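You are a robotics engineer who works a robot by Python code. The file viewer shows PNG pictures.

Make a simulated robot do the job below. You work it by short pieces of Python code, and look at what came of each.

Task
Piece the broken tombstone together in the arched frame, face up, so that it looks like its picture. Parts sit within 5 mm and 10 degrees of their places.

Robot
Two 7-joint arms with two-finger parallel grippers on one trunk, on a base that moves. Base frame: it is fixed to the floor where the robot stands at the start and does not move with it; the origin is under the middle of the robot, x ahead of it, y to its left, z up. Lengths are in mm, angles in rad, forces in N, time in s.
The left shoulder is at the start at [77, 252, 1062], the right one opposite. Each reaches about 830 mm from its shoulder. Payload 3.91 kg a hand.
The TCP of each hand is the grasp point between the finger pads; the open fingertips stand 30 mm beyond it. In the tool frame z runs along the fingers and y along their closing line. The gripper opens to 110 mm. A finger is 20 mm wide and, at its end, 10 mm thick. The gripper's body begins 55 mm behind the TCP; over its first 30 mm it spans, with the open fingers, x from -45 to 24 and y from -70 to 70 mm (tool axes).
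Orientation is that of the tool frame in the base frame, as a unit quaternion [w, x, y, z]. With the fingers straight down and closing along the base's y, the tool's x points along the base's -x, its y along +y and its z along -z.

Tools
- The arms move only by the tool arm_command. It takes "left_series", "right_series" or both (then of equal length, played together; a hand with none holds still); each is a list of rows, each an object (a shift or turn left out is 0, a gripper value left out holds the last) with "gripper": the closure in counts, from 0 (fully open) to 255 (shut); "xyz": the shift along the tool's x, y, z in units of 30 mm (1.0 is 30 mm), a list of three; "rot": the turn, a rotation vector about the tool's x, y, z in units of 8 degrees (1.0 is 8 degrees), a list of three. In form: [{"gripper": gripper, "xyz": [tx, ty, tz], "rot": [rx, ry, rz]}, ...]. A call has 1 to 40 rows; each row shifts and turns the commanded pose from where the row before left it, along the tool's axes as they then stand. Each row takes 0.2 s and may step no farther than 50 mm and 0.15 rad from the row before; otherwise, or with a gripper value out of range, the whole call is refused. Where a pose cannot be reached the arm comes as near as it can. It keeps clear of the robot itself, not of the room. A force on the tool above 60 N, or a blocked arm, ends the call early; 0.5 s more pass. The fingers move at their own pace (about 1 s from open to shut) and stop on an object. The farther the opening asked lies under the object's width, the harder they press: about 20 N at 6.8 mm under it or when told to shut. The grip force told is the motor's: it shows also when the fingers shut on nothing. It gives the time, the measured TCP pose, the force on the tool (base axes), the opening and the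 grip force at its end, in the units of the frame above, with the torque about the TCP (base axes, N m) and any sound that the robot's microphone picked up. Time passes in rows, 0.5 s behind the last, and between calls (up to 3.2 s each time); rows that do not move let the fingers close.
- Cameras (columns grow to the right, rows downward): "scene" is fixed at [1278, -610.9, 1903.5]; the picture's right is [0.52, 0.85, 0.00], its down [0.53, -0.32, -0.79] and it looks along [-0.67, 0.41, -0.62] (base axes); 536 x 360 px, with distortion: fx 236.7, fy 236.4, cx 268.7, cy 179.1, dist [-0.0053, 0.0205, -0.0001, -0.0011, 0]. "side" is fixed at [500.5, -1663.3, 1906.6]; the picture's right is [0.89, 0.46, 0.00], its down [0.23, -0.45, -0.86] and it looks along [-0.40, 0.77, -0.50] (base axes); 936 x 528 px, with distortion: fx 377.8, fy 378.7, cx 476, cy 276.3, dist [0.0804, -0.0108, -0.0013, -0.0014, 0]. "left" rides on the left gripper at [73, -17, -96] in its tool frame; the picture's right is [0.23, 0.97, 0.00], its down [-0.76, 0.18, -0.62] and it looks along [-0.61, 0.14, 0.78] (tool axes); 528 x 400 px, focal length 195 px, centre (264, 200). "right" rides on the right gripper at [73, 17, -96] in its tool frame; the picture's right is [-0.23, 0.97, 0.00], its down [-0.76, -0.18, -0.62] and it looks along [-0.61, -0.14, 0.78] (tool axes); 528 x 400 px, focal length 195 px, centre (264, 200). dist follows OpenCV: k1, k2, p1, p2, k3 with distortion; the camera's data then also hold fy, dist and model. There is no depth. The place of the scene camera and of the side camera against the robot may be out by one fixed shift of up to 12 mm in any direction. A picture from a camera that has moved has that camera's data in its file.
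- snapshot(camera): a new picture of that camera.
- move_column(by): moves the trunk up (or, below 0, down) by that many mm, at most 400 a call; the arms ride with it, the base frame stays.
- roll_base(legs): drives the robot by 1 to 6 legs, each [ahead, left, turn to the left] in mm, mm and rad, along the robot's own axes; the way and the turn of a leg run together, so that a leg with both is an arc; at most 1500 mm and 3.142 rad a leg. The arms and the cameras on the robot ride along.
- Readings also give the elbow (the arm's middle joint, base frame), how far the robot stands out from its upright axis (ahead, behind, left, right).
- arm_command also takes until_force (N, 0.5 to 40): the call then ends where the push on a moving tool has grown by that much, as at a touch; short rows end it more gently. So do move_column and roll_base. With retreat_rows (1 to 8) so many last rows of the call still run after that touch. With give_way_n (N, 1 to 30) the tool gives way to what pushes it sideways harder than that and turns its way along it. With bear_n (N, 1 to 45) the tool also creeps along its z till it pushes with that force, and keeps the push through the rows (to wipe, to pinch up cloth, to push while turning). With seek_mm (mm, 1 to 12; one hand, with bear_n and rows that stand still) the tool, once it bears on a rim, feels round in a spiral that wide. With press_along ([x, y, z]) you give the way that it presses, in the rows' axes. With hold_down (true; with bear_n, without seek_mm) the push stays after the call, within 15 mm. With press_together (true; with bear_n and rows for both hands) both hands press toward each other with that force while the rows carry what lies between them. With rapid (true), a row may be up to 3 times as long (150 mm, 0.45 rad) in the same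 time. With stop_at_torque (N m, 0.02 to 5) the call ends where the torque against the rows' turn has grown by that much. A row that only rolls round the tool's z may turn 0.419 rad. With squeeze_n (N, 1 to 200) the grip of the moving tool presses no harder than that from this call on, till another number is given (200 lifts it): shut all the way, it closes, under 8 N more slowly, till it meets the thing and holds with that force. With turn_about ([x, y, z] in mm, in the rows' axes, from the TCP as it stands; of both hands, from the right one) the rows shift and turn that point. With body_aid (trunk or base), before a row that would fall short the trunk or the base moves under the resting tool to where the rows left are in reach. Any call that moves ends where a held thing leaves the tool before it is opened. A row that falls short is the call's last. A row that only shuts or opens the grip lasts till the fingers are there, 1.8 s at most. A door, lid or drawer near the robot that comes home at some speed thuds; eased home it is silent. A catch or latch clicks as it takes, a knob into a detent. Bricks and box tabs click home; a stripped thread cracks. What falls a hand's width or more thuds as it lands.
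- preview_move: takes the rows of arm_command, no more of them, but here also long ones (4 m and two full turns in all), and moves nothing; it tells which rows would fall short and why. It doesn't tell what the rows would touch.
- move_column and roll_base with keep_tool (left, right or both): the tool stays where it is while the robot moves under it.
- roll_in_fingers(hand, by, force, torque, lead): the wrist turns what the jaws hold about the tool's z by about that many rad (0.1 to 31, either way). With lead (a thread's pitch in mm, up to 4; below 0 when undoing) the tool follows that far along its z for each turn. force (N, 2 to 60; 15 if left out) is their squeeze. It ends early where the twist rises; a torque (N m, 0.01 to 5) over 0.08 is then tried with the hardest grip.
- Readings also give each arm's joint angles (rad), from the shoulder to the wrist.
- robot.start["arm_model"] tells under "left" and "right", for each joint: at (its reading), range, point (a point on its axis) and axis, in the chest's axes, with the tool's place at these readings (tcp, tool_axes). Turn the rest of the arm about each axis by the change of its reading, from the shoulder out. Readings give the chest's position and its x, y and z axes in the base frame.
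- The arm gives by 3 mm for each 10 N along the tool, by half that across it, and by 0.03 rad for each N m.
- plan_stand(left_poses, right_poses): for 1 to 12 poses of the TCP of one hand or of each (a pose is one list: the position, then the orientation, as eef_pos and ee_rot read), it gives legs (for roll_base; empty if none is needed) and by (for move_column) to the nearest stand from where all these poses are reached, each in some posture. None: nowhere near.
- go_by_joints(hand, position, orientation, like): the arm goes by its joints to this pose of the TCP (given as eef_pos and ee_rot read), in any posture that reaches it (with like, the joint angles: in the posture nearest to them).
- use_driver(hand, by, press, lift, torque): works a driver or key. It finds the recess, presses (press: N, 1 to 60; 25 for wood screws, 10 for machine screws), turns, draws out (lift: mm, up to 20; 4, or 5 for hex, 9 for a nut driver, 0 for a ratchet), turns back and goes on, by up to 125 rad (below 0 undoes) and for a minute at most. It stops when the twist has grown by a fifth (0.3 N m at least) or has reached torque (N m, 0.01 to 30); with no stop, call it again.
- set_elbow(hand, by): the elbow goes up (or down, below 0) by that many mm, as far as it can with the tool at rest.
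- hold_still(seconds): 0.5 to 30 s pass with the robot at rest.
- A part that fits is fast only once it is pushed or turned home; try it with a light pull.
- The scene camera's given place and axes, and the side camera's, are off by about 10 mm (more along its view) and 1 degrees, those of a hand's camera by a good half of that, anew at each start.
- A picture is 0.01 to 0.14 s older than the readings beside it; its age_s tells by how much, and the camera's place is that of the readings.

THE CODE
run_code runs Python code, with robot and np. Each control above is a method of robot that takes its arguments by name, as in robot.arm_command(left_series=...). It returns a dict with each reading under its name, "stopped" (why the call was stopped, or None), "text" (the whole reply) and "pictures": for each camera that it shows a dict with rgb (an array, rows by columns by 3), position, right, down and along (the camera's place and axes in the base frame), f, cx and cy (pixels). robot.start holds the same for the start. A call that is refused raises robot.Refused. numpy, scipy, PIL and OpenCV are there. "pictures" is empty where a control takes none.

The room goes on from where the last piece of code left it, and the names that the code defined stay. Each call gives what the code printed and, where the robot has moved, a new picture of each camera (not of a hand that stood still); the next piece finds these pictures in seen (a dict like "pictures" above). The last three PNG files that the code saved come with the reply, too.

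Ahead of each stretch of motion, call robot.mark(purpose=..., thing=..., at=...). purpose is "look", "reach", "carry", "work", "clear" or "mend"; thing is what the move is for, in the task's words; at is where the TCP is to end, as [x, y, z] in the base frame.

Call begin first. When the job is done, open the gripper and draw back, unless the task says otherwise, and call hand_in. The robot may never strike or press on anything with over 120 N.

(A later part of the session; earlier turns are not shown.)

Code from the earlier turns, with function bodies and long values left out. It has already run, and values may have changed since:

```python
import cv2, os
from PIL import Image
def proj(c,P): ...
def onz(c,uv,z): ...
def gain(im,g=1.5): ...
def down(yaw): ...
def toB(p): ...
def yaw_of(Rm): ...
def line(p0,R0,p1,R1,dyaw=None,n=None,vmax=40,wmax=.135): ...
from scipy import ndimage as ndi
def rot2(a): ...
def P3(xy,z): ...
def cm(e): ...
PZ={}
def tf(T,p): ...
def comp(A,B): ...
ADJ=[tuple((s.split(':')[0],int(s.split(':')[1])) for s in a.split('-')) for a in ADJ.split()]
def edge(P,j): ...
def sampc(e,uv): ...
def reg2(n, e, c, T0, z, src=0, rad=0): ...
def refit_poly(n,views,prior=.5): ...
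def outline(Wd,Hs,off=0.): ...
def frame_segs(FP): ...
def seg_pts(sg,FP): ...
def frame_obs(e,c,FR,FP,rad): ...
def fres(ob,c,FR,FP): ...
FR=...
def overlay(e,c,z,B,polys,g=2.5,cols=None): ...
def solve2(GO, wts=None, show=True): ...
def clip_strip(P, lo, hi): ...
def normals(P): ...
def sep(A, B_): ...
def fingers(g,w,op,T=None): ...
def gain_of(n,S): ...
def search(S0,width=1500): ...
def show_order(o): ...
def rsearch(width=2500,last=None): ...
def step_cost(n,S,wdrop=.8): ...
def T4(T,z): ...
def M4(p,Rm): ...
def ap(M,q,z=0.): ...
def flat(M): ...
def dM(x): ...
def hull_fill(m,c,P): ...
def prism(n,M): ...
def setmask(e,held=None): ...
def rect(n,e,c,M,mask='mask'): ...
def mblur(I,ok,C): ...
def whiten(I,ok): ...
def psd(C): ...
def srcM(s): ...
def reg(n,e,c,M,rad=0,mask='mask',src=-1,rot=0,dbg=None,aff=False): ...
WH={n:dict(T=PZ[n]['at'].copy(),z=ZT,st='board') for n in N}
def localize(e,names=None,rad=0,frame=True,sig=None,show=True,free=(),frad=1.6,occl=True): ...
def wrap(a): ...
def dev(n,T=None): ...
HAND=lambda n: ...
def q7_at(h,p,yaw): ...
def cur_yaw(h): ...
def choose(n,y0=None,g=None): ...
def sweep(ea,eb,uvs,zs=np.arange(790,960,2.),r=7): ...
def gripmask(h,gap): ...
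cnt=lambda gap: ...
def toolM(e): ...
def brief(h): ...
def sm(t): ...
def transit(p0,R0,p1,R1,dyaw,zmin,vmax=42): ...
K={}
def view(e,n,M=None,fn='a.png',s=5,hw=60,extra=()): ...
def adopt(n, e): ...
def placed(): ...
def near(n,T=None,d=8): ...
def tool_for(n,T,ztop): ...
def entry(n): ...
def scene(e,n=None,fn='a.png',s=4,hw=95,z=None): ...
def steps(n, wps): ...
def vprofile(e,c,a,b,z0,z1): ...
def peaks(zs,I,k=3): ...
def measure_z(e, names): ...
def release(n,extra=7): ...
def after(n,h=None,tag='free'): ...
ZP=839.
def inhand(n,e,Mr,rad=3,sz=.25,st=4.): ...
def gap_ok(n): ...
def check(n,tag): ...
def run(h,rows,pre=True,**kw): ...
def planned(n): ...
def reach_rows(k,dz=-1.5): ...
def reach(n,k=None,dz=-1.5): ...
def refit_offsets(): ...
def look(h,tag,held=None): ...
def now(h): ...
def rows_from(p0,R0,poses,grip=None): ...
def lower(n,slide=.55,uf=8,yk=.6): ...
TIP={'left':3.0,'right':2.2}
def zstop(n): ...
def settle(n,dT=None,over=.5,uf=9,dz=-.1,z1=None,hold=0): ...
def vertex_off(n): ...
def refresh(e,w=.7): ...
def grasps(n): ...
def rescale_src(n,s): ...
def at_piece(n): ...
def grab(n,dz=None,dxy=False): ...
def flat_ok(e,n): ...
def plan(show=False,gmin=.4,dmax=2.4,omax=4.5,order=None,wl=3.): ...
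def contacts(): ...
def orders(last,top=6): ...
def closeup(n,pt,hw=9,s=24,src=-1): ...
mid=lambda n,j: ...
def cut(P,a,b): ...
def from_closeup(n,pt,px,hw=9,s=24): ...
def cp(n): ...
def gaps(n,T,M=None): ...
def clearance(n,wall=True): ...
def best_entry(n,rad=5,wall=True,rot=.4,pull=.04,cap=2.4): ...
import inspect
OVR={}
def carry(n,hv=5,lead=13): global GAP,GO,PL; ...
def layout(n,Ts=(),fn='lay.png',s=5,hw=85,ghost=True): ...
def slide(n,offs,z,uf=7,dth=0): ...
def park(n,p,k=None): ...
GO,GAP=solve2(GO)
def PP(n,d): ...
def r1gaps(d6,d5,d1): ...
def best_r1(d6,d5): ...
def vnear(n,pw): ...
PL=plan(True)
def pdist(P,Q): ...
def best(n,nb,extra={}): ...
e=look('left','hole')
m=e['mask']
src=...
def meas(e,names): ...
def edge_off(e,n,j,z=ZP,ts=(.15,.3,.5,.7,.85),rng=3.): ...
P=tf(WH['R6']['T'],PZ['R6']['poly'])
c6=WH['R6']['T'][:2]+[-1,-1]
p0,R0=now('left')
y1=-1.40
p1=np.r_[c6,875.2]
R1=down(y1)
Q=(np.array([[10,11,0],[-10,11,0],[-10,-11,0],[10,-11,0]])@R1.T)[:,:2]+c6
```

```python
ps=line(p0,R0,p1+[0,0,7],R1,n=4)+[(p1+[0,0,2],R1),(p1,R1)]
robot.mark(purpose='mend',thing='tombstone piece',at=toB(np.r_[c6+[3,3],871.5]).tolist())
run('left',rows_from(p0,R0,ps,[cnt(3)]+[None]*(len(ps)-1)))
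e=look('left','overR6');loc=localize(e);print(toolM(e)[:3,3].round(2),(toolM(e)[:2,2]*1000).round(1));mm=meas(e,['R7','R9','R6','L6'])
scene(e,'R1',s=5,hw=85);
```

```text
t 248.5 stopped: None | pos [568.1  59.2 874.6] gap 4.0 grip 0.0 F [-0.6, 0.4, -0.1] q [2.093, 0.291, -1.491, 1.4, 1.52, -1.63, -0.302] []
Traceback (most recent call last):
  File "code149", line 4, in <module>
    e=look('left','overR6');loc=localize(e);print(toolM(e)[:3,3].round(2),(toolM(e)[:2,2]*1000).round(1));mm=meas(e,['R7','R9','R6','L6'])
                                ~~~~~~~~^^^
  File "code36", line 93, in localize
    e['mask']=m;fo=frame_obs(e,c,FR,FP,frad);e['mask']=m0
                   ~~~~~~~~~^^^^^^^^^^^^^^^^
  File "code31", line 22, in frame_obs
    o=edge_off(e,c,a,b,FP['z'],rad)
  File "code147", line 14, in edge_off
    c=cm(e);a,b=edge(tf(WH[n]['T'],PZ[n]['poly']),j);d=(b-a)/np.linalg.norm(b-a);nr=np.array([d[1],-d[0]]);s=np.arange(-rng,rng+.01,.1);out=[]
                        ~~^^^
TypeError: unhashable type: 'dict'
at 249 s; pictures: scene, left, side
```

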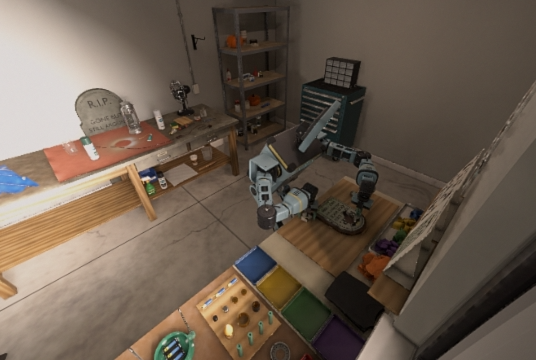

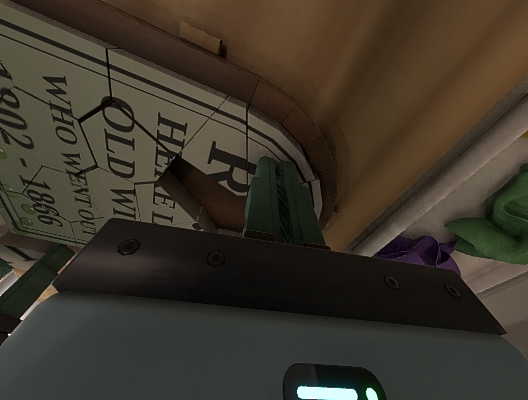

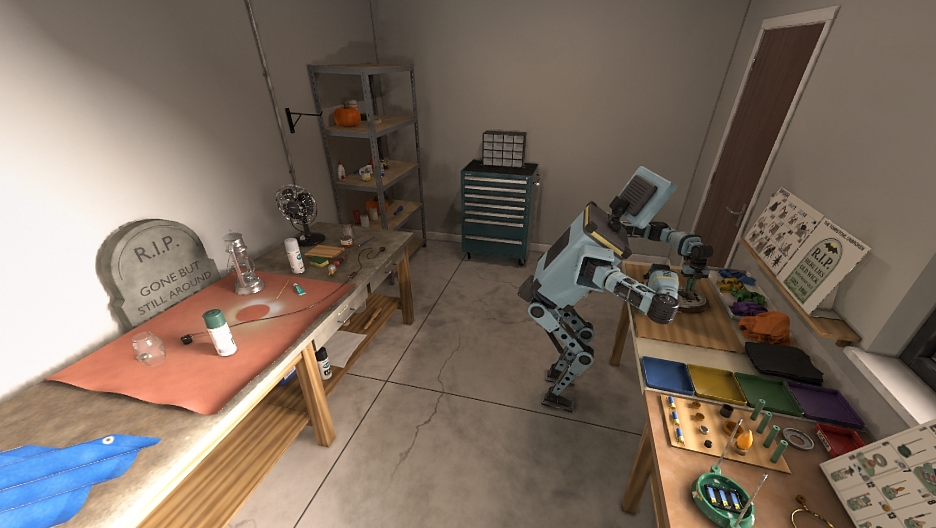

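```python
import linecache,re,ast
defs={}
for fn in sorted([f for f in linecache.cache if re.fullmatch(r'code\d+',f)],key=lambda f:int(f[4:])):
    txt=''.join(linecache.cache[fn][2])
    try: tr=ast.parse(txt)
    except Exception: continue
    for nd in tr.body:
        if isinstance(nd,ast.FunctionDef): defs.setdefault(nd.name,[]).append((fn,ast.get_source_segment(txt,nd)))
        if isinstance(nd,ast.Assign) and isinstance(nd.value,ast.Lambda): defs.setdefault(nd.targets[0].id,[]).append((fn,ast.get_source_segment(txt,nd)))
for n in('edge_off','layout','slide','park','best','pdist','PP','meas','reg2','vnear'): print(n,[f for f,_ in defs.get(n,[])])
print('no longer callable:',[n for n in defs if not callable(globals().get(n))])
hole_edge=edge_off
old=[s for f,s in defs['edge_off'] if int(f[4:])<147][-1];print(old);exec(old)
e=look('left','overR6');loc=localize(e);print(toolM(e)[:3,3].round(2),(toolM(e)[:2,2]*1000).round(1));mm=meas(e,['R7','R9','R6','L6'])
scene(e,'R1',s=5,hw=85);
```

```text
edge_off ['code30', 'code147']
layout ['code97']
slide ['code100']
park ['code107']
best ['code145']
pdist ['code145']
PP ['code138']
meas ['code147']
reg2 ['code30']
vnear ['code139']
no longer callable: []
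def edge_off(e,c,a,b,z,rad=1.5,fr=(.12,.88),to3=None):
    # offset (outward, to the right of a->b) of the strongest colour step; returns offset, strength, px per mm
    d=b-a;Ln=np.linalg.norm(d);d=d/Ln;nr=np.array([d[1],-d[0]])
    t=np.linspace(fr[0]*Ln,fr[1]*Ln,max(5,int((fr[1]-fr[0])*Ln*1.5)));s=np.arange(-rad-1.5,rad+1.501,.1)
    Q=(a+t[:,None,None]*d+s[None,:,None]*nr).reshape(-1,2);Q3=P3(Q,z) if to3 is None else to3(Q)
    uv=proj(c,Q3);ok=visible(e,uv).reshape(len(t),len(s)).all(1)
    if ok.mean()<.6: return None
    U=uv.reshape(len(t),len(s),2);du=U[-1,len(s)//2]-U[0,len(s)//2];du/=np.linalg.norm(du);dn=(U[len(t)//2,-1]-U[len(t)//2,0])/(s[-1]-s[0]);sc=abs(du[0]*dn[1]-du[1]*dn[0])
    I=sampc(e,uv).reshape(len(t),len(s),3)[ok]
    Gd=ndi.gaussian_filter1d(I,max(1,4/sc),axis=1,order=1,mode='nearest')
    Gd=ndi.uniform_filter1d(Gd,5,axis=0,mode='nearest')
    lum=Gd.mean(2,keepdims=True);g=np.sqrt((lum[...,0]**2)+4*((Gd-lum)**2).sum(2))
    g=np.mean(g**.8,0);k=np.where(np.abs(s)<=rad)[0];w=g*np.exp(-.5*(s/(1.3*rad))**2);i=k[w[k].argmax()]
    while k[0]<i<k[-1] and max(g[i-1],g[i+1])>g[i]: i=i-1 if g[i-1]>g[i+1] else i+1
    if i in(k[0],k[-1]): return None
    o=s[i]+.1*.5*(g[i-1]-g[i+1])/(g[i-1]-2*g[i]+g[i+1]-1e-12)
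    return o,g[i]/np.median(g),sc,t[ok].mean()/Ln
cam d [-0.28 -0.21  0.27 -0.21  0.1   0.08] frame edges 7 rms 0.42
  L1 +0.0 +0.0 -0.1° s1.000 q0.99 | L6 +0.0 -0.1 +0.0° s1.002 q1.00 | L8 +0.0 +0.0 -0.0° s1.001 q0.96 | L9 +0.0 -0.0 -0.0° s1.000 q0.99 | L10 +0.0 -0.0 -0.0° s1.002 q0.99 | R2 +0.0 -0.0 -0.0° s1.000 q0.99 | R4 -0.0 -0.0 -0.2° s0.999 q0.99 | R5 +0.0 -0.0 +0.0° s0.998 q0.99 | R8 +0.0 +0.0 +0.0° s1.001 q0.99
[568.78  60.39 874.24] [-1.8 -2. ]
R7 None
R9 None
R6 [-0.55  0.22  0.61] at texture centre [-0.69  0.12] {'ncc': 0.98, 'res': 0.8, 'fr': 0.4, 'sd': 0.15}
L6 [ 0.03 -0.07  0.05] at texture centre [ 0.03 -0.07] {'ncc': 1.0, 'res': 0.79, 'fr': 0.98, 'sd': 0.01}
at 249 s; pictures: a.png
```

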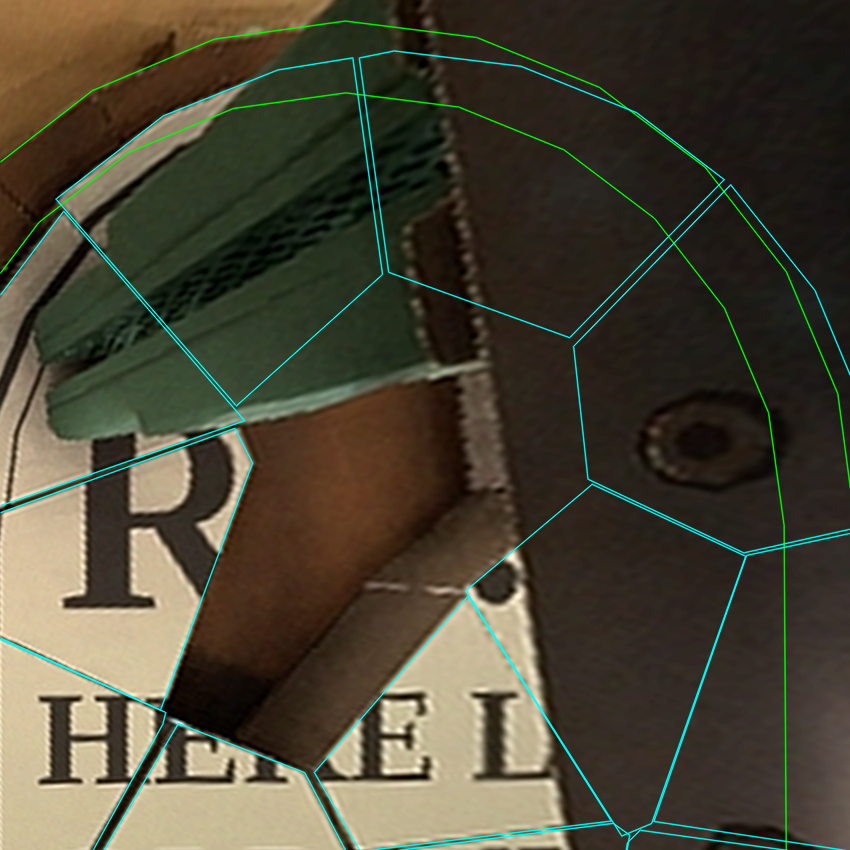

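```python
import types
def gl(f):
    import dis;out=set()
    def w(co):
        for i in dis.get_instructions(co):
            if i.opname=='LOAD_GLOBAL': out.add(i.argval)
        for k in co.co_consts:
            if isinstance(k,types.CodeType): w(k)
    w(f.__code__);return out
seen_=set();todo=['carry','check','lower','settle','release','grab','reach','scene','view','localize','plan','choose','measure_z','gaps','best_entry','park','layout'];data=set()
while todo:
    n_=todo.pop()
    if n_ in seen_: continue
    seen_.add(n_);f_=globals().get(n_)
    if isinstance(f_,types.FunctionType) and f_.__globals__ is globals(): todo+=list(gl(f_))
    elif n_ in globals(): data.add(n_)
print(sorted(data),'reg2' in seen_)
p0,R0=now('left');pd=np.r_[p0[:2],871.2]
ps=[(pd+[0,0,1.2],R0),(pd,R0),(pd+[1.6,1.6,0],R0),(pd+[3.2,3.1,0],R0)]
robot.mark(purpose='mend',thing='tombstone piece',at=toB(ps[-1][0]).tolist())
run('left',rows_from(p0,R0,ps),pre=False,until_force=10)
e=look('left','dragR6');loc=localize(e);print(toolM(e)[:3,3].round(2));mm=meas(e,['R6','L6'])
scene(e,'R6',s=6,hw=65);
```

```text
['ADJ', 'BODY', 'CAL', 'CRW', 'CURH', 'CUT', 'CpW', 'DC', 'DIRS', 'DISK', 'DL', 'FP', 'FR', 'GAP', 'GD', 'GO', 'GQ', 'GR', 'HW', 'INTR', 'Image', 'K', 'LAST', 'LOG', 'MASKOPEN', 'MD', 'MOUNT0', 'MOV', 'N', 'NB', 'NG', 'ORDER', 'OUT', 'OVR', 'OW', 'PL', 'PZ', 'QN', 'RW', 'Rot', 'SS', 'ST', 'TH', 'TIP', 'WALL', 'WH', 'ZP', 'ZT', 'cv2', 'linprog', 'minimize', 'ndi', 'np', 'robot'] False
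t 249.8 stopped: None | pos [569.3  64.1 871.9] gap 3.4 grip 0.1 F [-1.2, -0.6, 2.0] q [2.087, 0.297, -1.491, 1.391, 1.517, -1.627, -0.314] []
cam d [ 0.54 -1.29 -0.96  0.24 -0.34  0.47] frame edges 7 rms 0.53
  L1 -0.0 +0.0 -0.1° s1.000 q0.99 | L6 -0.0 -0.1 +0.0° s1.001 q1.00 | L8 -0.1 -0.0 -0.1° s1.003 q0.96 | L9 +0.0 -0.0 +0.0° s1.000 q0.99 | L10 +0.0 -0.0 -0.1° s1.001 q0.99 | R2 +0.0 +0.0 -0.0° s1.000 q0.98 | R4 -0.0 -0.0 -0.2° s0.999 q0.99 | R5 -0.1 -0.0 +0.0° s0.999 q0.98 | R8 +0.1 +0.1 -0.0° s1.000 q0.99
[571.67  63.79 871.83]
R6 [0.38 2.02 0.92] at texture centre [0.15 1.84] {'ncc': 0.98, 'res': 0.8, 'fr': 0.35, 'sd': 0.17}
L6 [-0.02 -0.07  0.02] at texture centre [-0.02 -0.07] {'ncc': 1.0, 'res': 0.8, 'fr': 1.0, 'sd': 0.01}
at 250 s; pictures: scene, left, side, a.png
```

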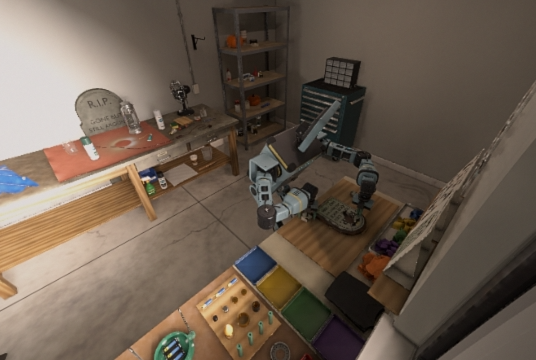

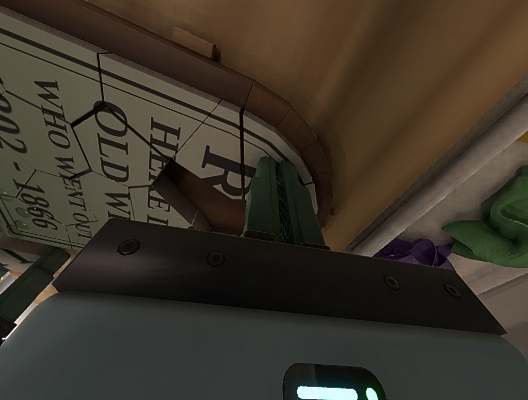

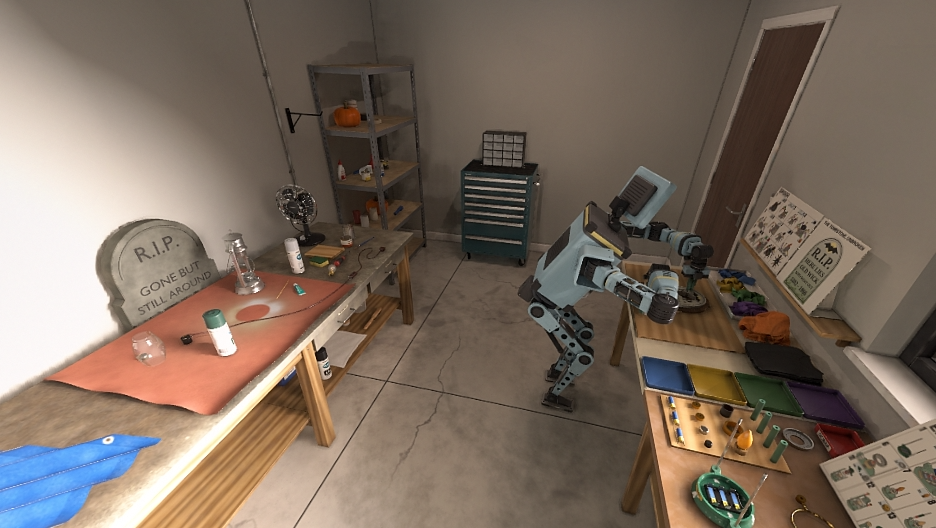

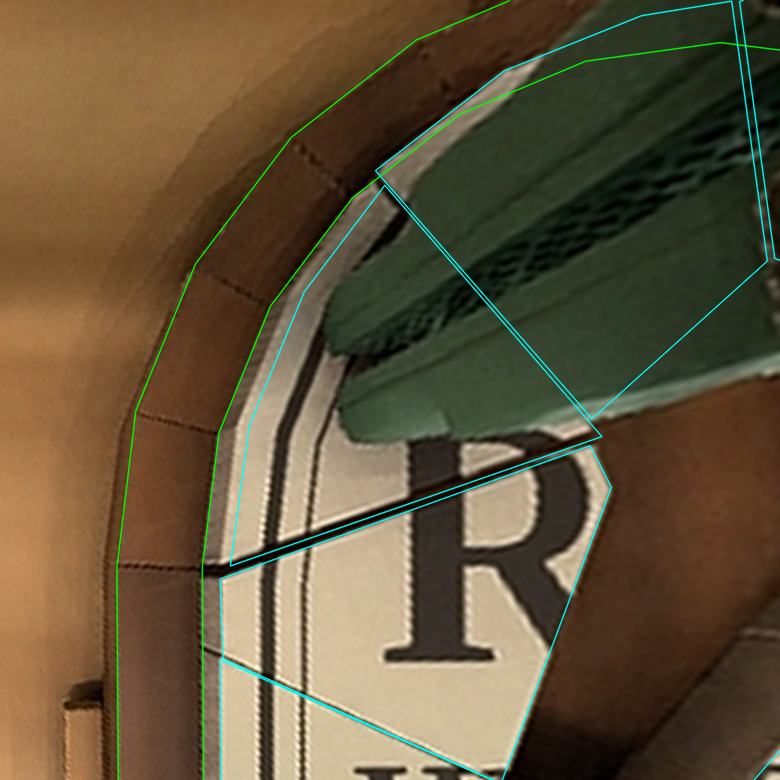

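```python
WH['R6']['T']=WH['R6']['T']+[.9,1.8,np.radians(.3)];PL=plan(True)
k=K['L5']=choose('L5');print({a:b for a,b in k.items() if a!='g'},k['g'])
p0,R0=now('left');up=p0+[0,0,14];top=k['p']+[0,0,28];dy=wrap(k['yaw']-yaw_of(R0));dz=0.
ps=[(p0+[0,0,4],R0),(up,R0)]+transit(up,R0,top,down(k['yaw']),dy,894)+[(k['p']+[0,0,z+dz],down(k['yaw'])) for z in(16,5,0)]
robot.mark(purpose='reach',thing='tombstone piece',at=toB(k['p']).tolist())
run('left',rows_from(p0,R0,ps,[None,None,cnt(k['g']['w']+14)]+[None]*(len(ps)-3)))
e=at_piece('L5');view(e,'L5')
```

```text
L5 shift [-0.3  0.5] -0.1° entry [ 1.  -2.3] clear 2.20
R1 shift [-0.2  0.2] 0.0° entry [0. 0.] clear 1.34
squeeze 0.0
{'n': 'L5', 'h': 'left', 'drop': True, 'p': array([446.40075367, 241.02407654, 854.05276722]), 'yaw': np.float64(-1.9257064823869197), 'dl': np.float64(-0.21976767515362328), 'q7': (np.float64(-0.78), np.float64(-0.86)), 'ok': True, 'pb': array([520.96101072,  25.50739735])} {'j': 3, 's': np.float64(8.0), 'typ': 'A', 'pen': np.float64(0.22382398409942483), 'w': np.float64(52.09695612610068), 'g': array([-0.52457119,  8.72612367,  1.21588617]), 'pick': set(), 'fr': np.False_, 'block': {'R4', 'L6', 'R1', 'L10'}}
t 252.8 stopped: None | pos [441.9 239.  851.3] gap 66.3 grip 0.0 F [-0.1, -1.2, 0.2] q [2.005, 0.958, -1.468, 2.117, 1.503, -1.6, -0.77] []
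cam d [ 0.01 -0.01 -0.52  0.06  0.    0.  ] frame edges 0 rms 0.00
  L5 -0.7 +1.2 -0.0° s1.008 q1.00
cam d [ 0.01 -0.02 -0.04  0.    0.01  0.  ] frame edges 0 rms 0.00
  L5 -0.7 +1.7 -0.0° s1.001 q1.00
grip point in tool axes [ 1.47  1.48 -2.13] turn 0.3° tilt [ 2.9 -4.4] tool [443.7 242.  851.9] aim [446.4 241.  854.1]
contacts along the pads [[-29.4, 17.2], [3.7]]
at 253 s; pictures: scene, left, side, a.png
```

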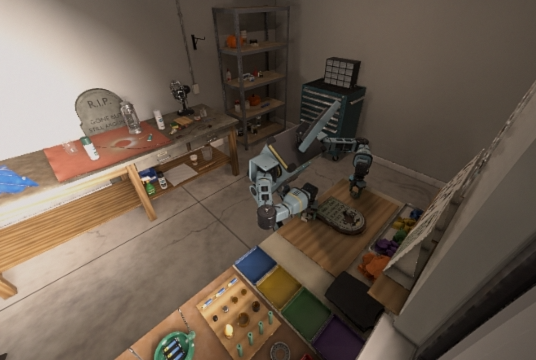

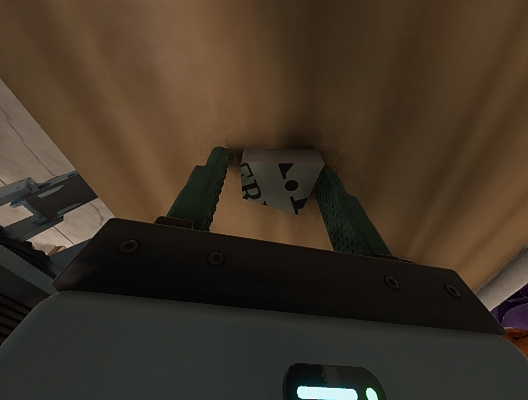

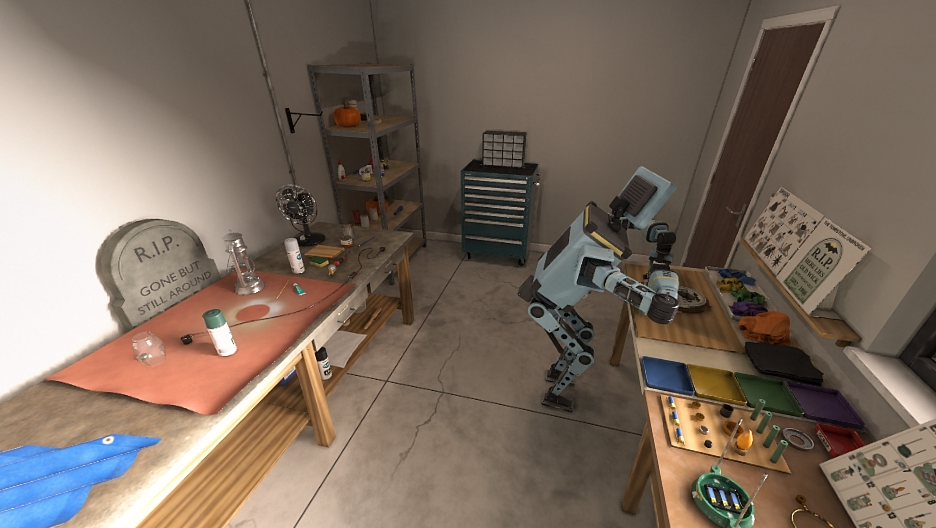

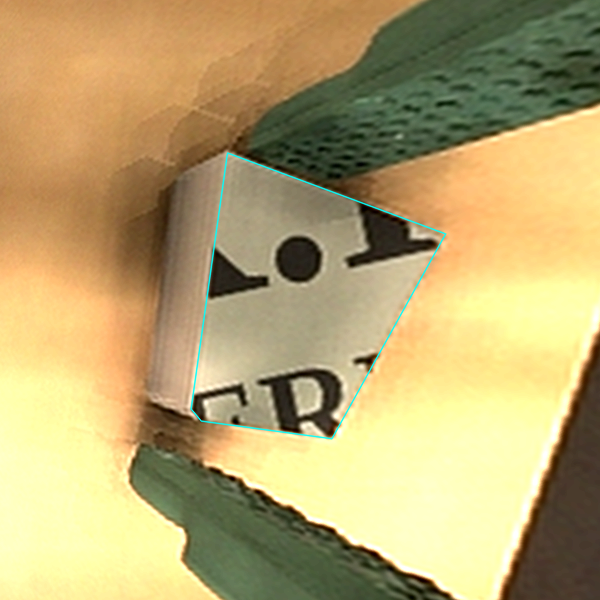

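```python
e=grab('L5',dz=-1.8);print(gap_ok('L5'))
GO,GAP=solve2(GO);PL=plan(True);x,c=best_entry('L5',rad=7,cap=2.8);print('best entry',x.round(2),c,'plan',PL['L5']['off'],gaps('L5',entry('L5')),gaps('L5',PL['L5']['T']))
layout('L5',[PL['L5']['T']+x],hw=60,s=7)
FX={m:tf(WH[m]['T'],cp(m)) for m in placed()}
for d5 in([-.3,.5,0],[-.6,0,0],[-1,-.7,0],[-1.2,-1.2,0]):
    P5=PP('L5',d5);print(d5,{m:round(float(pdist(P5,FX[m])),2) for m in('L6','L10','R4','L9','L7')},best('R1',['R3','R9','R7','R6','L7','L9','L6'],{'L5':P5}))
```

```text
outline moved by [0.1 0.1 0.1 0.2 0.2]
t 254.0 stopped: None | pos [442.5 239.2 853.8] gap 50.8 grip 20.0 F [-0.1, -0.6, -0.2] q [2.009, 0.958, -1.466, 2.117, 1.506, -1.606, -0.77] []
cam d [0. 0. 0. 0. 0. 0.] frame edges 0 rms 0.00
  
in hand: shift [-1.33  0.31 -0.35] tilt mrad [4.  0.6] turn 1.01° q 0.99 res 0.04
piece top at [446.36 233.81 830.66] tilt [-0.4 -6.5] width 52.1 depth 6.9
True
gap 1.03 rms 0.18
L5 shift [-0.4  0.6] 0.0° entry [ 1.  -2.3] clear 2.20
R1 shift [-0.3  0.2] -0.0° entry [0. 0.] clear 1.37
squeeze 0.0
best entry [ 5.38 -4.46  0.  ] 2.652771613043285 plan [ 1.05476085 -2.31263132] {'L6': 2.15, 'L7': 1.39, 'L9': 2.42, 'L10': 2.98, 'R4': 2.24} {'L6': 0.35, 'L7': 2.56, 'L9': 3.47, 'L10': 0.45, 'R4': 0.44}
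[-0.3, 0.5, 0] {'L6': 0.42, 'L10': 0.56, 'R4': 0.53, 'L9': 3.42, 'L7': 3.02} (array([ 0.08,  0.33, -0.36]), np.float64(1.15), {'R3': 1.15, 'R9': 1.22, 'R7': 1.15, 'R6': 1.38, 'L7': 2.72, 'L9': 4.21, 'L6': 1.15, 'L5': 1.26})
[-0.6, 0, 0] {'L6': 1.0, 'L10': 0.87, 'R4': 0.43, 'L9': 2.85, 'L7': 2.52} (array([ 0.08,  0.33, -0.36]), np.float64(1.15), {'R3': 1.15, 'R9': 1.22, 'R7': 1.15, 'R6': 1.38, 'L7': 2.72, 'L9': 4.21, 'L6': 1.15, 'L5': 1.23})
[-1, -0.7, 0] {'L6': 1.79, 'L10': 1.31, 'R4': 0.3, 'L9': 2.06, 'L7': 1.88} (array([ 0.07,  0.34, -0.37]), np.float64(1.15), {'R3': 1.15, 'R9': 1.21, 'R7': 1.15, 'R6': 1.38, 'L7': 2.71, 'L9': 4.22, 'L6': 1.15, 'L5': 1.17})
[-1.2, -1.2, 0] {'L6': 2.33, 'L10': 1.68, 'R4': 0.3, 'L9': 1.55, 'L7': 1.49} (array([ 0.06,  0.29, -0.29]), np.float64(1.14), {'R3': 1.14, 'R9': 1.27, 'R7': 1.14, 'R6': 1.38, 'L7': 2.73, 'L9': 4.13, 'L6': 1.14, 'L5': 1.15})
at 254 s; pictures: scene, left, side, lay.png
```

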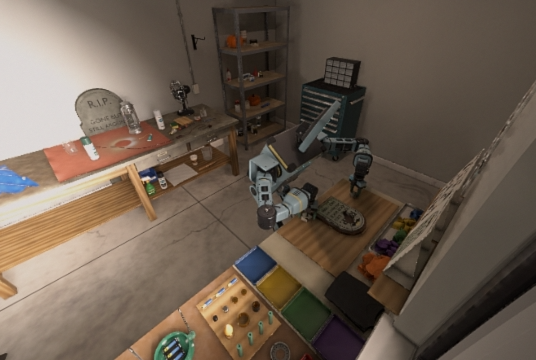

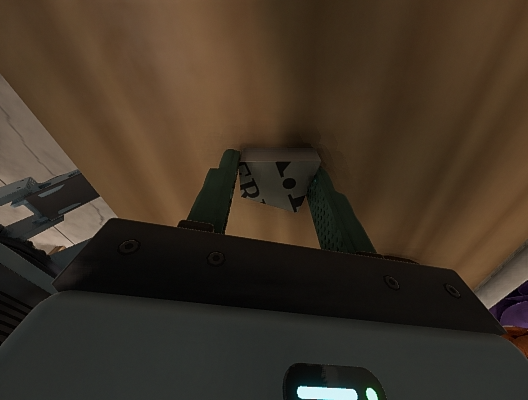

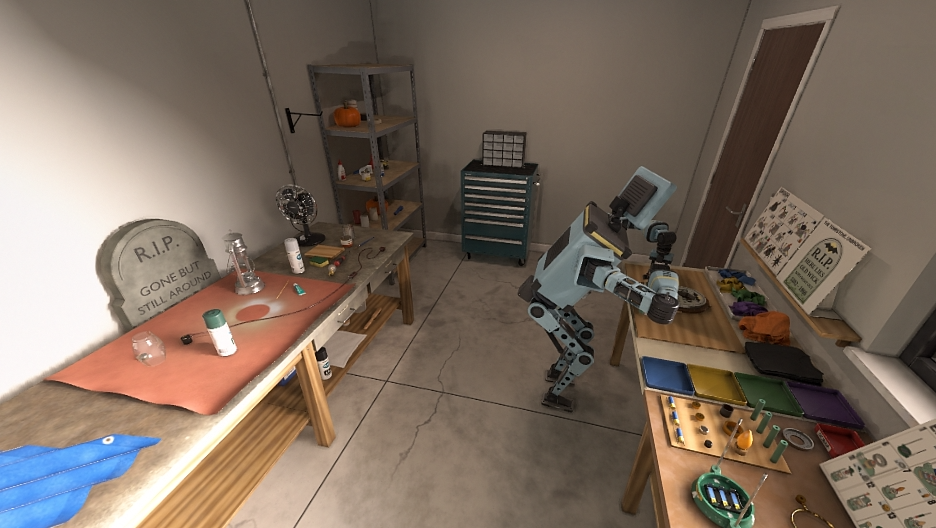

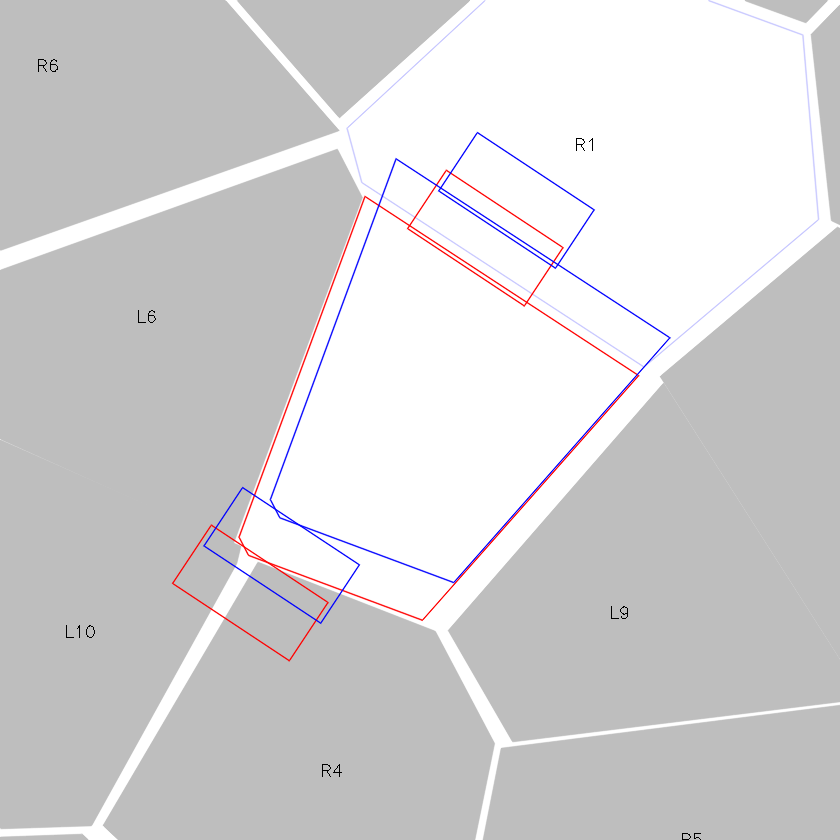

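```python
Tg=comp(FR,GO['L5']+[-1.2,-.2,0]);En=PL['L5']['T']+x
OVR['L5']={'T':Tg,'off':(En-Tg)[:2]};TIP['left']=3.4
e=carry('L5',hv=5.8);scene(e,'L5',s=5,hw=80);print(gaps('L5',entry('L5')),gaps('L5',PL['L5']['T']));mm=meas(e,['R6','R7','L6','R9','R3','L7','L9'])
```

```text
t 257.0 stopped: None | pos [522.9  16.7 892.9] gap 50.8 grip 20.2 F [-0.1, 0.2, -0.1] q [2.119, 0.237, -1.473, 1.522, 1.55, -1.658, -0.876] []
in hand: shift [-0.01 -0.02 -0.03] tilt mrad [0.  0.9] turn -0.14° q 0.99 res 0.01
cam d [ 1.28 -1.51  0.38 -0.35 -0.36  0.74] frame edges 10 rms 0.37
  L6 +0.0 -0.1 +0.0° s1.002 q1.00 | L7 +0.1 -0.1 -0.2° s0.998 q0.99 | L10 +0.0 -0.0 -0.0° s1.002 q0.99 | R2 +0.1 -0.1 +0.1° s0.999 q0.98 | R4 -0.0 -0.1 -0.1° s0.999 q0.99 | R6 +0.1 -0.0 +0.2° s1.003 q0.99 | R7 +0.1 -0.1 -0.1° s1.004 q0.98 | R8 +0.0 -0.0 +0.0° s0.999 q0.99 | R9 +0.1 -0.0 +0.0° s1.004 q0.98 | R10 +0.0 -0.0 +0.1° s0.997 q0.97
piece: off goal [ 5.15 -6.25] -0.16° entry [ 6.2 -3.7] clear 2.2 bottom over floor 31.14 tilt [ 2.7 -4.6] gaps {'L6': 5.52, 'L7': -0.07, 'L9': 0.97}
{'L6': 2.67, 'L7': 2.64, 'L9': 3.68} {'L6': 1.4, 'L7': 2.33, 'L9': 2.3, 'L10': 0.78, 'R4': -0.06}
R6 [ 0.13 -0.03  0.2 ] at texture centre [ 0.12 -0.03] {'ncc': 0.99, 'res': 0.63, 'fr': 1.0, 'sd': 0.04}
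R7 [ 0.13 -0.1  -0.09] at texture centre [ 0.13 -0.11] {'ncc': 0.98, 'res': 0.79, 'fr': 1.0, 'sd': 0.05}
L6 [ 0.01 -0.06 -0.01] at texture centre [ 0.01 -0.06] {'ncc': 1.0, 'res': 0.69, 'fr': 1.0, 'sd': 0.02}
R9 [0.08 0.01 0.06] at texture centre [0.08 0.01] {'ncc': 0.98, 'res': 1.11, 'fr': 1.0, 'sd': 0.04}
R3 None
L7 [ 0.11 -0.07 -0.16] at texture centre [ 0.1  -0.03] {'ncc': 0.99, 'res': 1.37, 'fr': 0.57, 'sd': 0.04}
L9 [ 0.22 -0.02 -0.53] at texture centre [0.09 0.02] {'ncc': 0.98, 'res': 1.19, 'fr': 0.27, 'sd': 0.14}
at 257 s; pictures: scene, left, side, a.png
```

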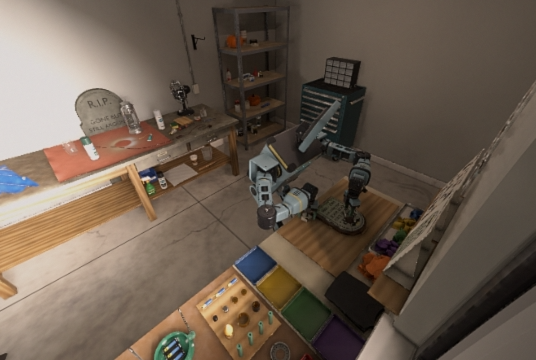

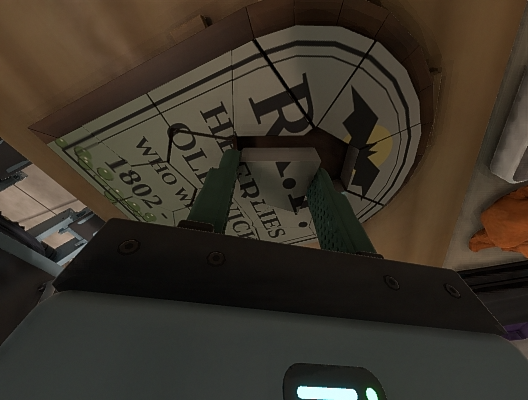

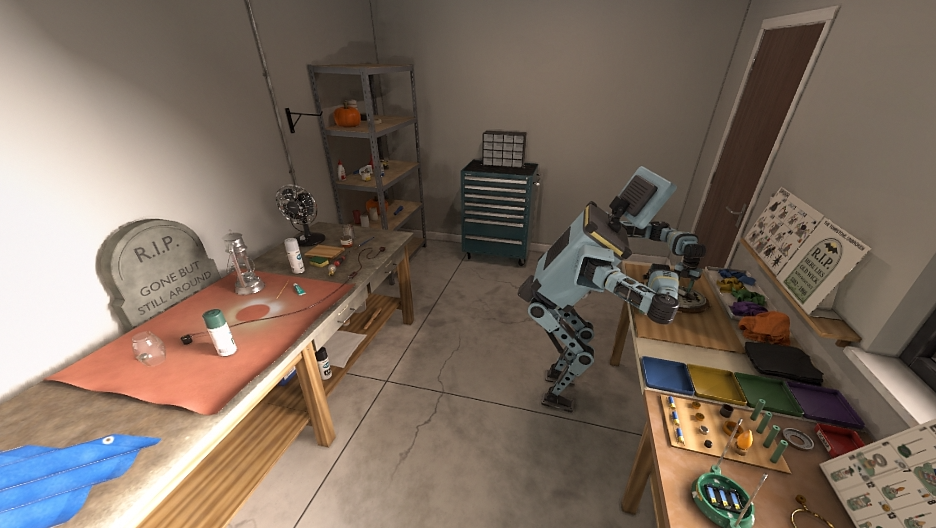

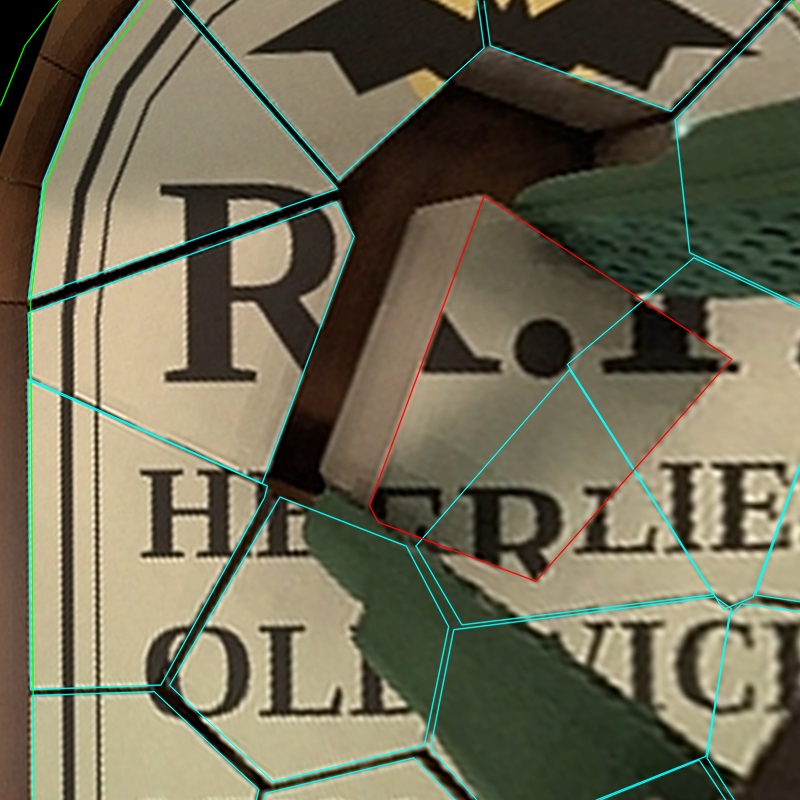

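```python
refresh(e);PL['L5']['off']=PL['L5']['off']+[.1,.2]
e=lower('L5',slide=.9,uf=6);scene(e,'L5',s=6,hw=65)
```

```text
t 258.9 stopped: None | pos [517.4  25.8 872.3] gap 50.8 grip 19.1 F [1.0, 0.2, -0.1] q [2.08, 0.271, -1.485, 1.567, 1.518, -1.628, -0.866] []
aimed at [ 0.63 -0.35] 11.3
in hand: shift [-0.01 -0.   -0.  ] tilt mrad [-1.  1.] turn -0.15° q 0.99 res 0.01
cam d [ 0.64 -0.57  0.95 -0.23 -0.75  0.12] frame edges 9 rms 0.32
  L6 +0.1 +0.1 -0.0° s1.002 q1.00 | L7 +0.2 +0.0 +0.2° s0.998 q0.99 | L9 +0.2 -0.1 +0.0° s0.999 q0.99 | L10 +0.0 -0.0 +0.0° s1.002 q0.99 | R2 +0.0 -0.1 -0.0° s1.003 q0.99 | R6 +0.0 -0.0 +0.1° s1.004 q0.99 | R7 +0.0 +0.0 -0.0° s1.002 q0.98 | R8 -0.0 -0.1 +0.1° s1.001 q0.99 | R9 -0.0 +0.0 +0.0° s1.004 q0.98 | R10 +0.0 -0.1 -0.0° s0.998 q0.98
piece: off goal [0.49 1.43] -0.18° entry [ 6.3 -3.5] clear 2.2 bottom over floor 10.29 tilt [2.3 3.6] gaps {'L6': -0.1, 'L7': 3.45, 'L9': 3.63, 'L10': -0.31, 'R4': -0.06}
at 259 s; pictures: scene, left, side, a.png
```

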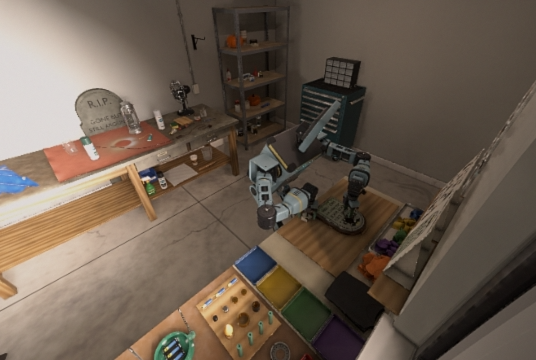

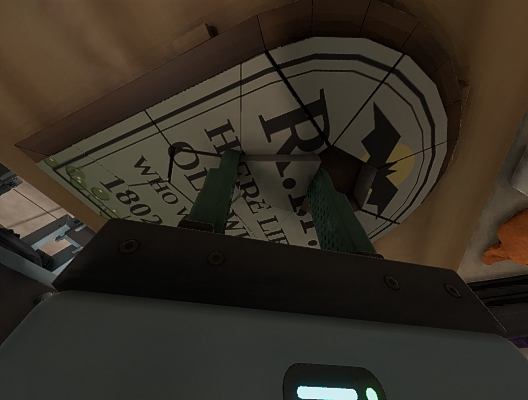

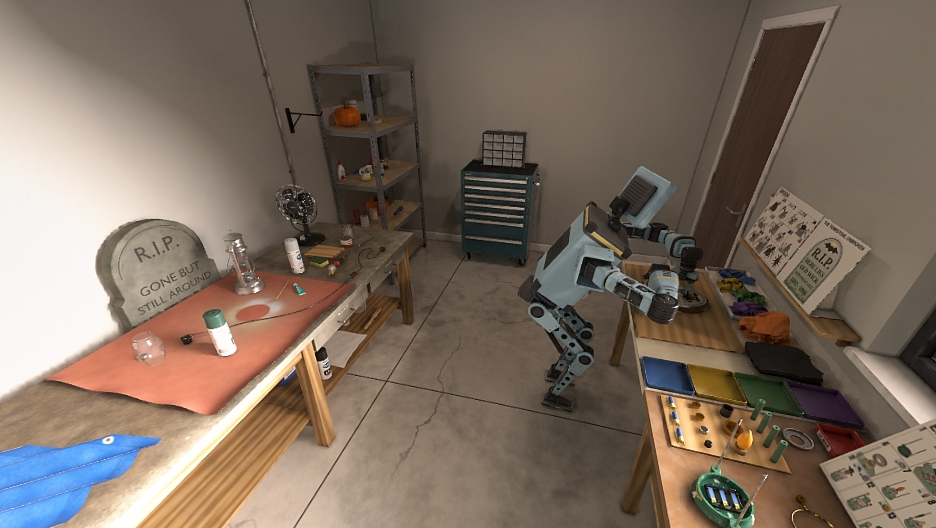

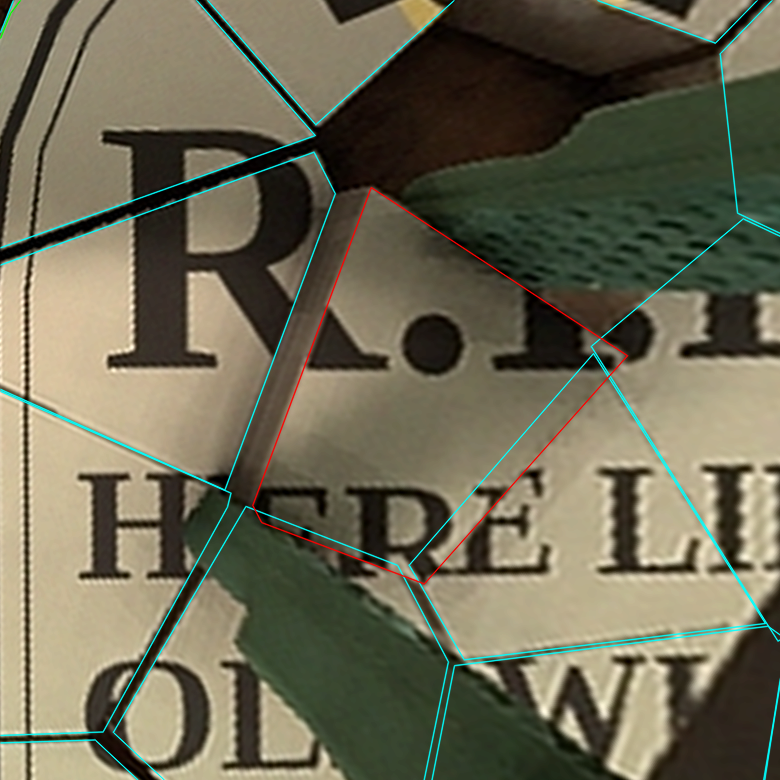

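```python
e=release('L5');print(flat_ok(e,'L5'));refresh(e);scene(e,'L5',s=5,hw=80);PL=plan(True)
FX={m:tf(WH[m]['T'],cp(m)) for m in placed()};print(best('R1',['R3','R9','R7','R6','L7','L9','L6','L5']));EH=e
```

```text
t 260.3 stopped: None | pos [518.5  24.3 901.5] gap 57.9 grip 0.1 F [0.5, 0.0, -0.8] q [2.131, 0.269, -1.47, 1.562, 1.567, -1.66, -0.866] []
cam d [ 0.67 -0.42  0.28 -0.22 -0.21  0.35] frame edges 12 rms 0.28
  L3 +0.1 +0.0 +0.1° s1.003 q0.97 | L5 -0.1 -0.2 +0.1° s0.998 q0.99 | L6 +0.0 +0.1 -0.2° s1.002 q1.00 | L7 +0.0 -0.0 +0.2° s0.999 q0.98 | L9 +0.1 -0.1 -0.0° s1.000 q0.99 | L10 -0.1 -0.0 +0.1° s1.001 q0.99 | R2 +0.0 -0.1 -0.0° s0.998 q0.98 | R5 +0.1 -0.1 -0.1° s1.003 q0.98 | R6 +0.0 -0.1 +0.1° s1.002 q0.99 | R7 +0.1 -0.1 -0.0° s1.003 q0.98 | R8 -0.0 -0.1 +0.0° s1.001 q0.99 | R9 +0.0 -0.1 -0.0° s1.006 q0.97 | R10 +0.1 -0.1 -0.0° s0.996 q0.97
L5 from its place [-0.81  0.98] -0.09° gaps {'L6': 0.16, 'L7': 3.27, 'L9': 3.41, 'L10': -0.12, 'R4': -0.09} height {'L5': (838.7, array([-2., -2.])), 'L6': (839.4, array([1., 4.])), 'L7': (838.6, array([-2.,  6.])), 'L9': (838.8, array([-10.,  -2.])), 'L10': (839.2, array([ 4., -5.]))}
True
R1 shift [-0.5  0. ] 0.0° entry [0.  0.3] clear 1.47
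squeeze 0.0
(array([ 0.06,  0.35, -0.43]), np.float64(1.14), {'R3': 1.14, 'R9': 1.3, 'R7': 1.14, 'R6': 1.23, 'L7': 2.64, 'L9': 4.23, 'L6': 1.14, 'L5': 1.9})
at 260 s; pictures: scene, left, side, a.png
```

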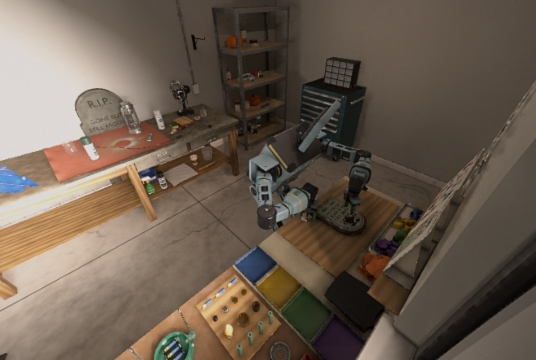

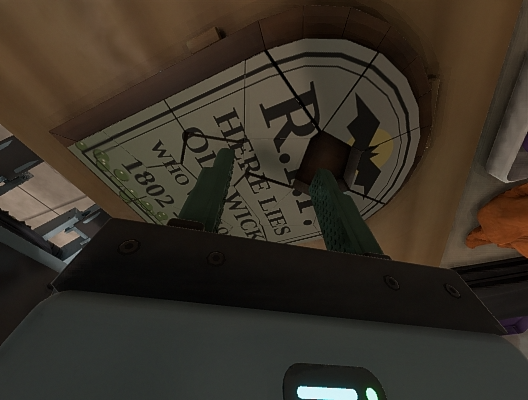

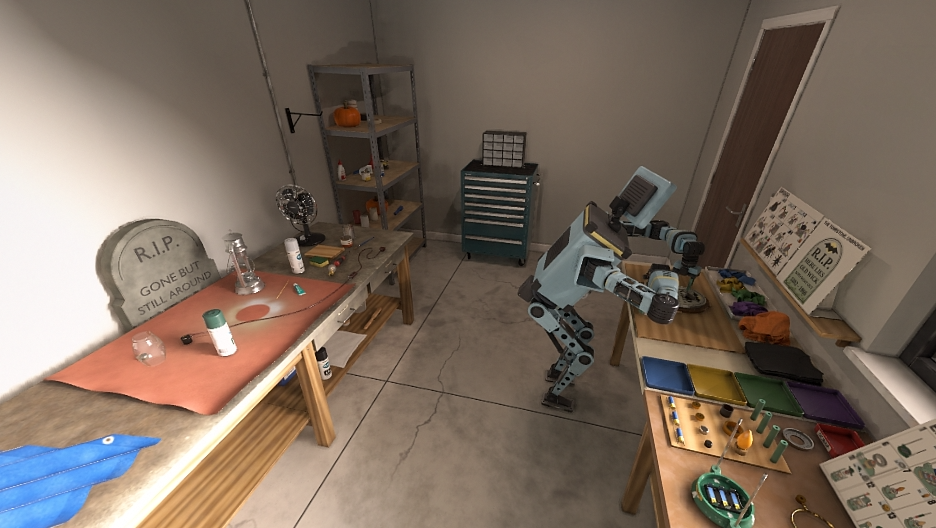

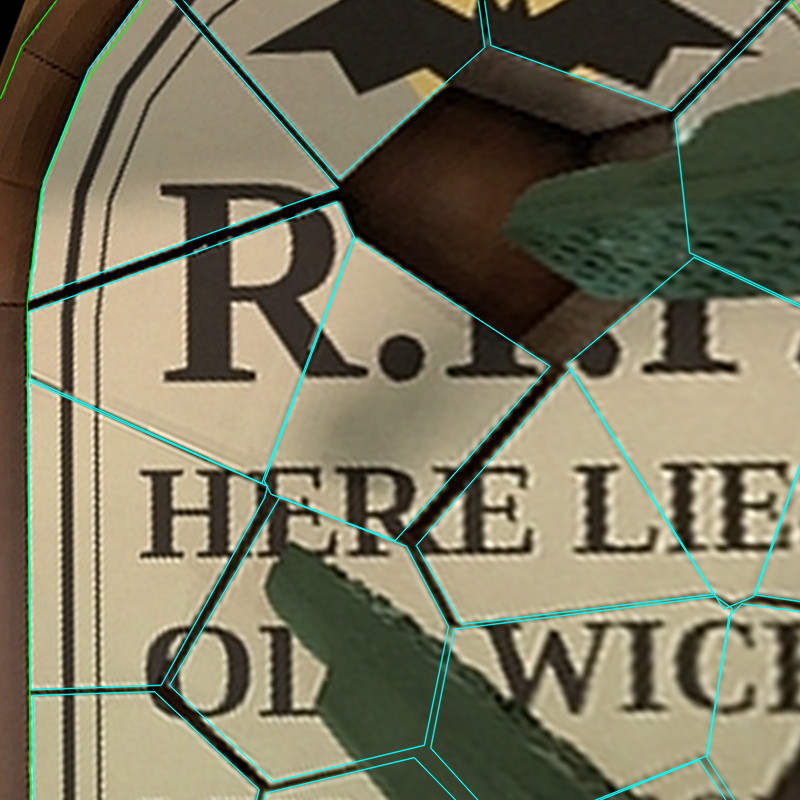

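```python
p0,R0=now('left');pe=np.array([450,290,985.])
ps=line(p0,R0,pe,down(-1.75))
robot.mark(purpose='clear',thing='tombstone',at=toB(pe).tolist())
run('left',rows_from(p0,R0,ps,[0]+[None]*(len(ps)-1)))
e=at_piece('R1');view(e,'R1')
```

```text
t 262.8 stopped: None | pos [448.2 288.5 983.9] gap 109.9 grip 0.1 F [1.0, -0.1, 0.4] q [2.232, 1.033, -1.321, 2.018, 1.765, -1.845, -0.735] []
cam d [ 0.17 -0.99  0.13  0.   -0.13 -0.22] frame edges 7 rms 0.22
  L4 -0.1 +0.1 -0.0° s1.000 q0.99 | L8 +0.1 +0.1 +0.0° s1.000 q0.98 | R1 +0.1 +0.0 +0.0° s1.000 q1.00
grip point in tool axes [ 0.04  1.06 -0.63] turn -0.2° tilt [-1.2 -1.9] tool [ 353.6 -167.4  853.4] aim [ 353.8 -166.9  854.1]
contacts along the pads [[-2.1], [16.0, -10.5]]
at 263 s; pictures: scene, left, side, a.png
```

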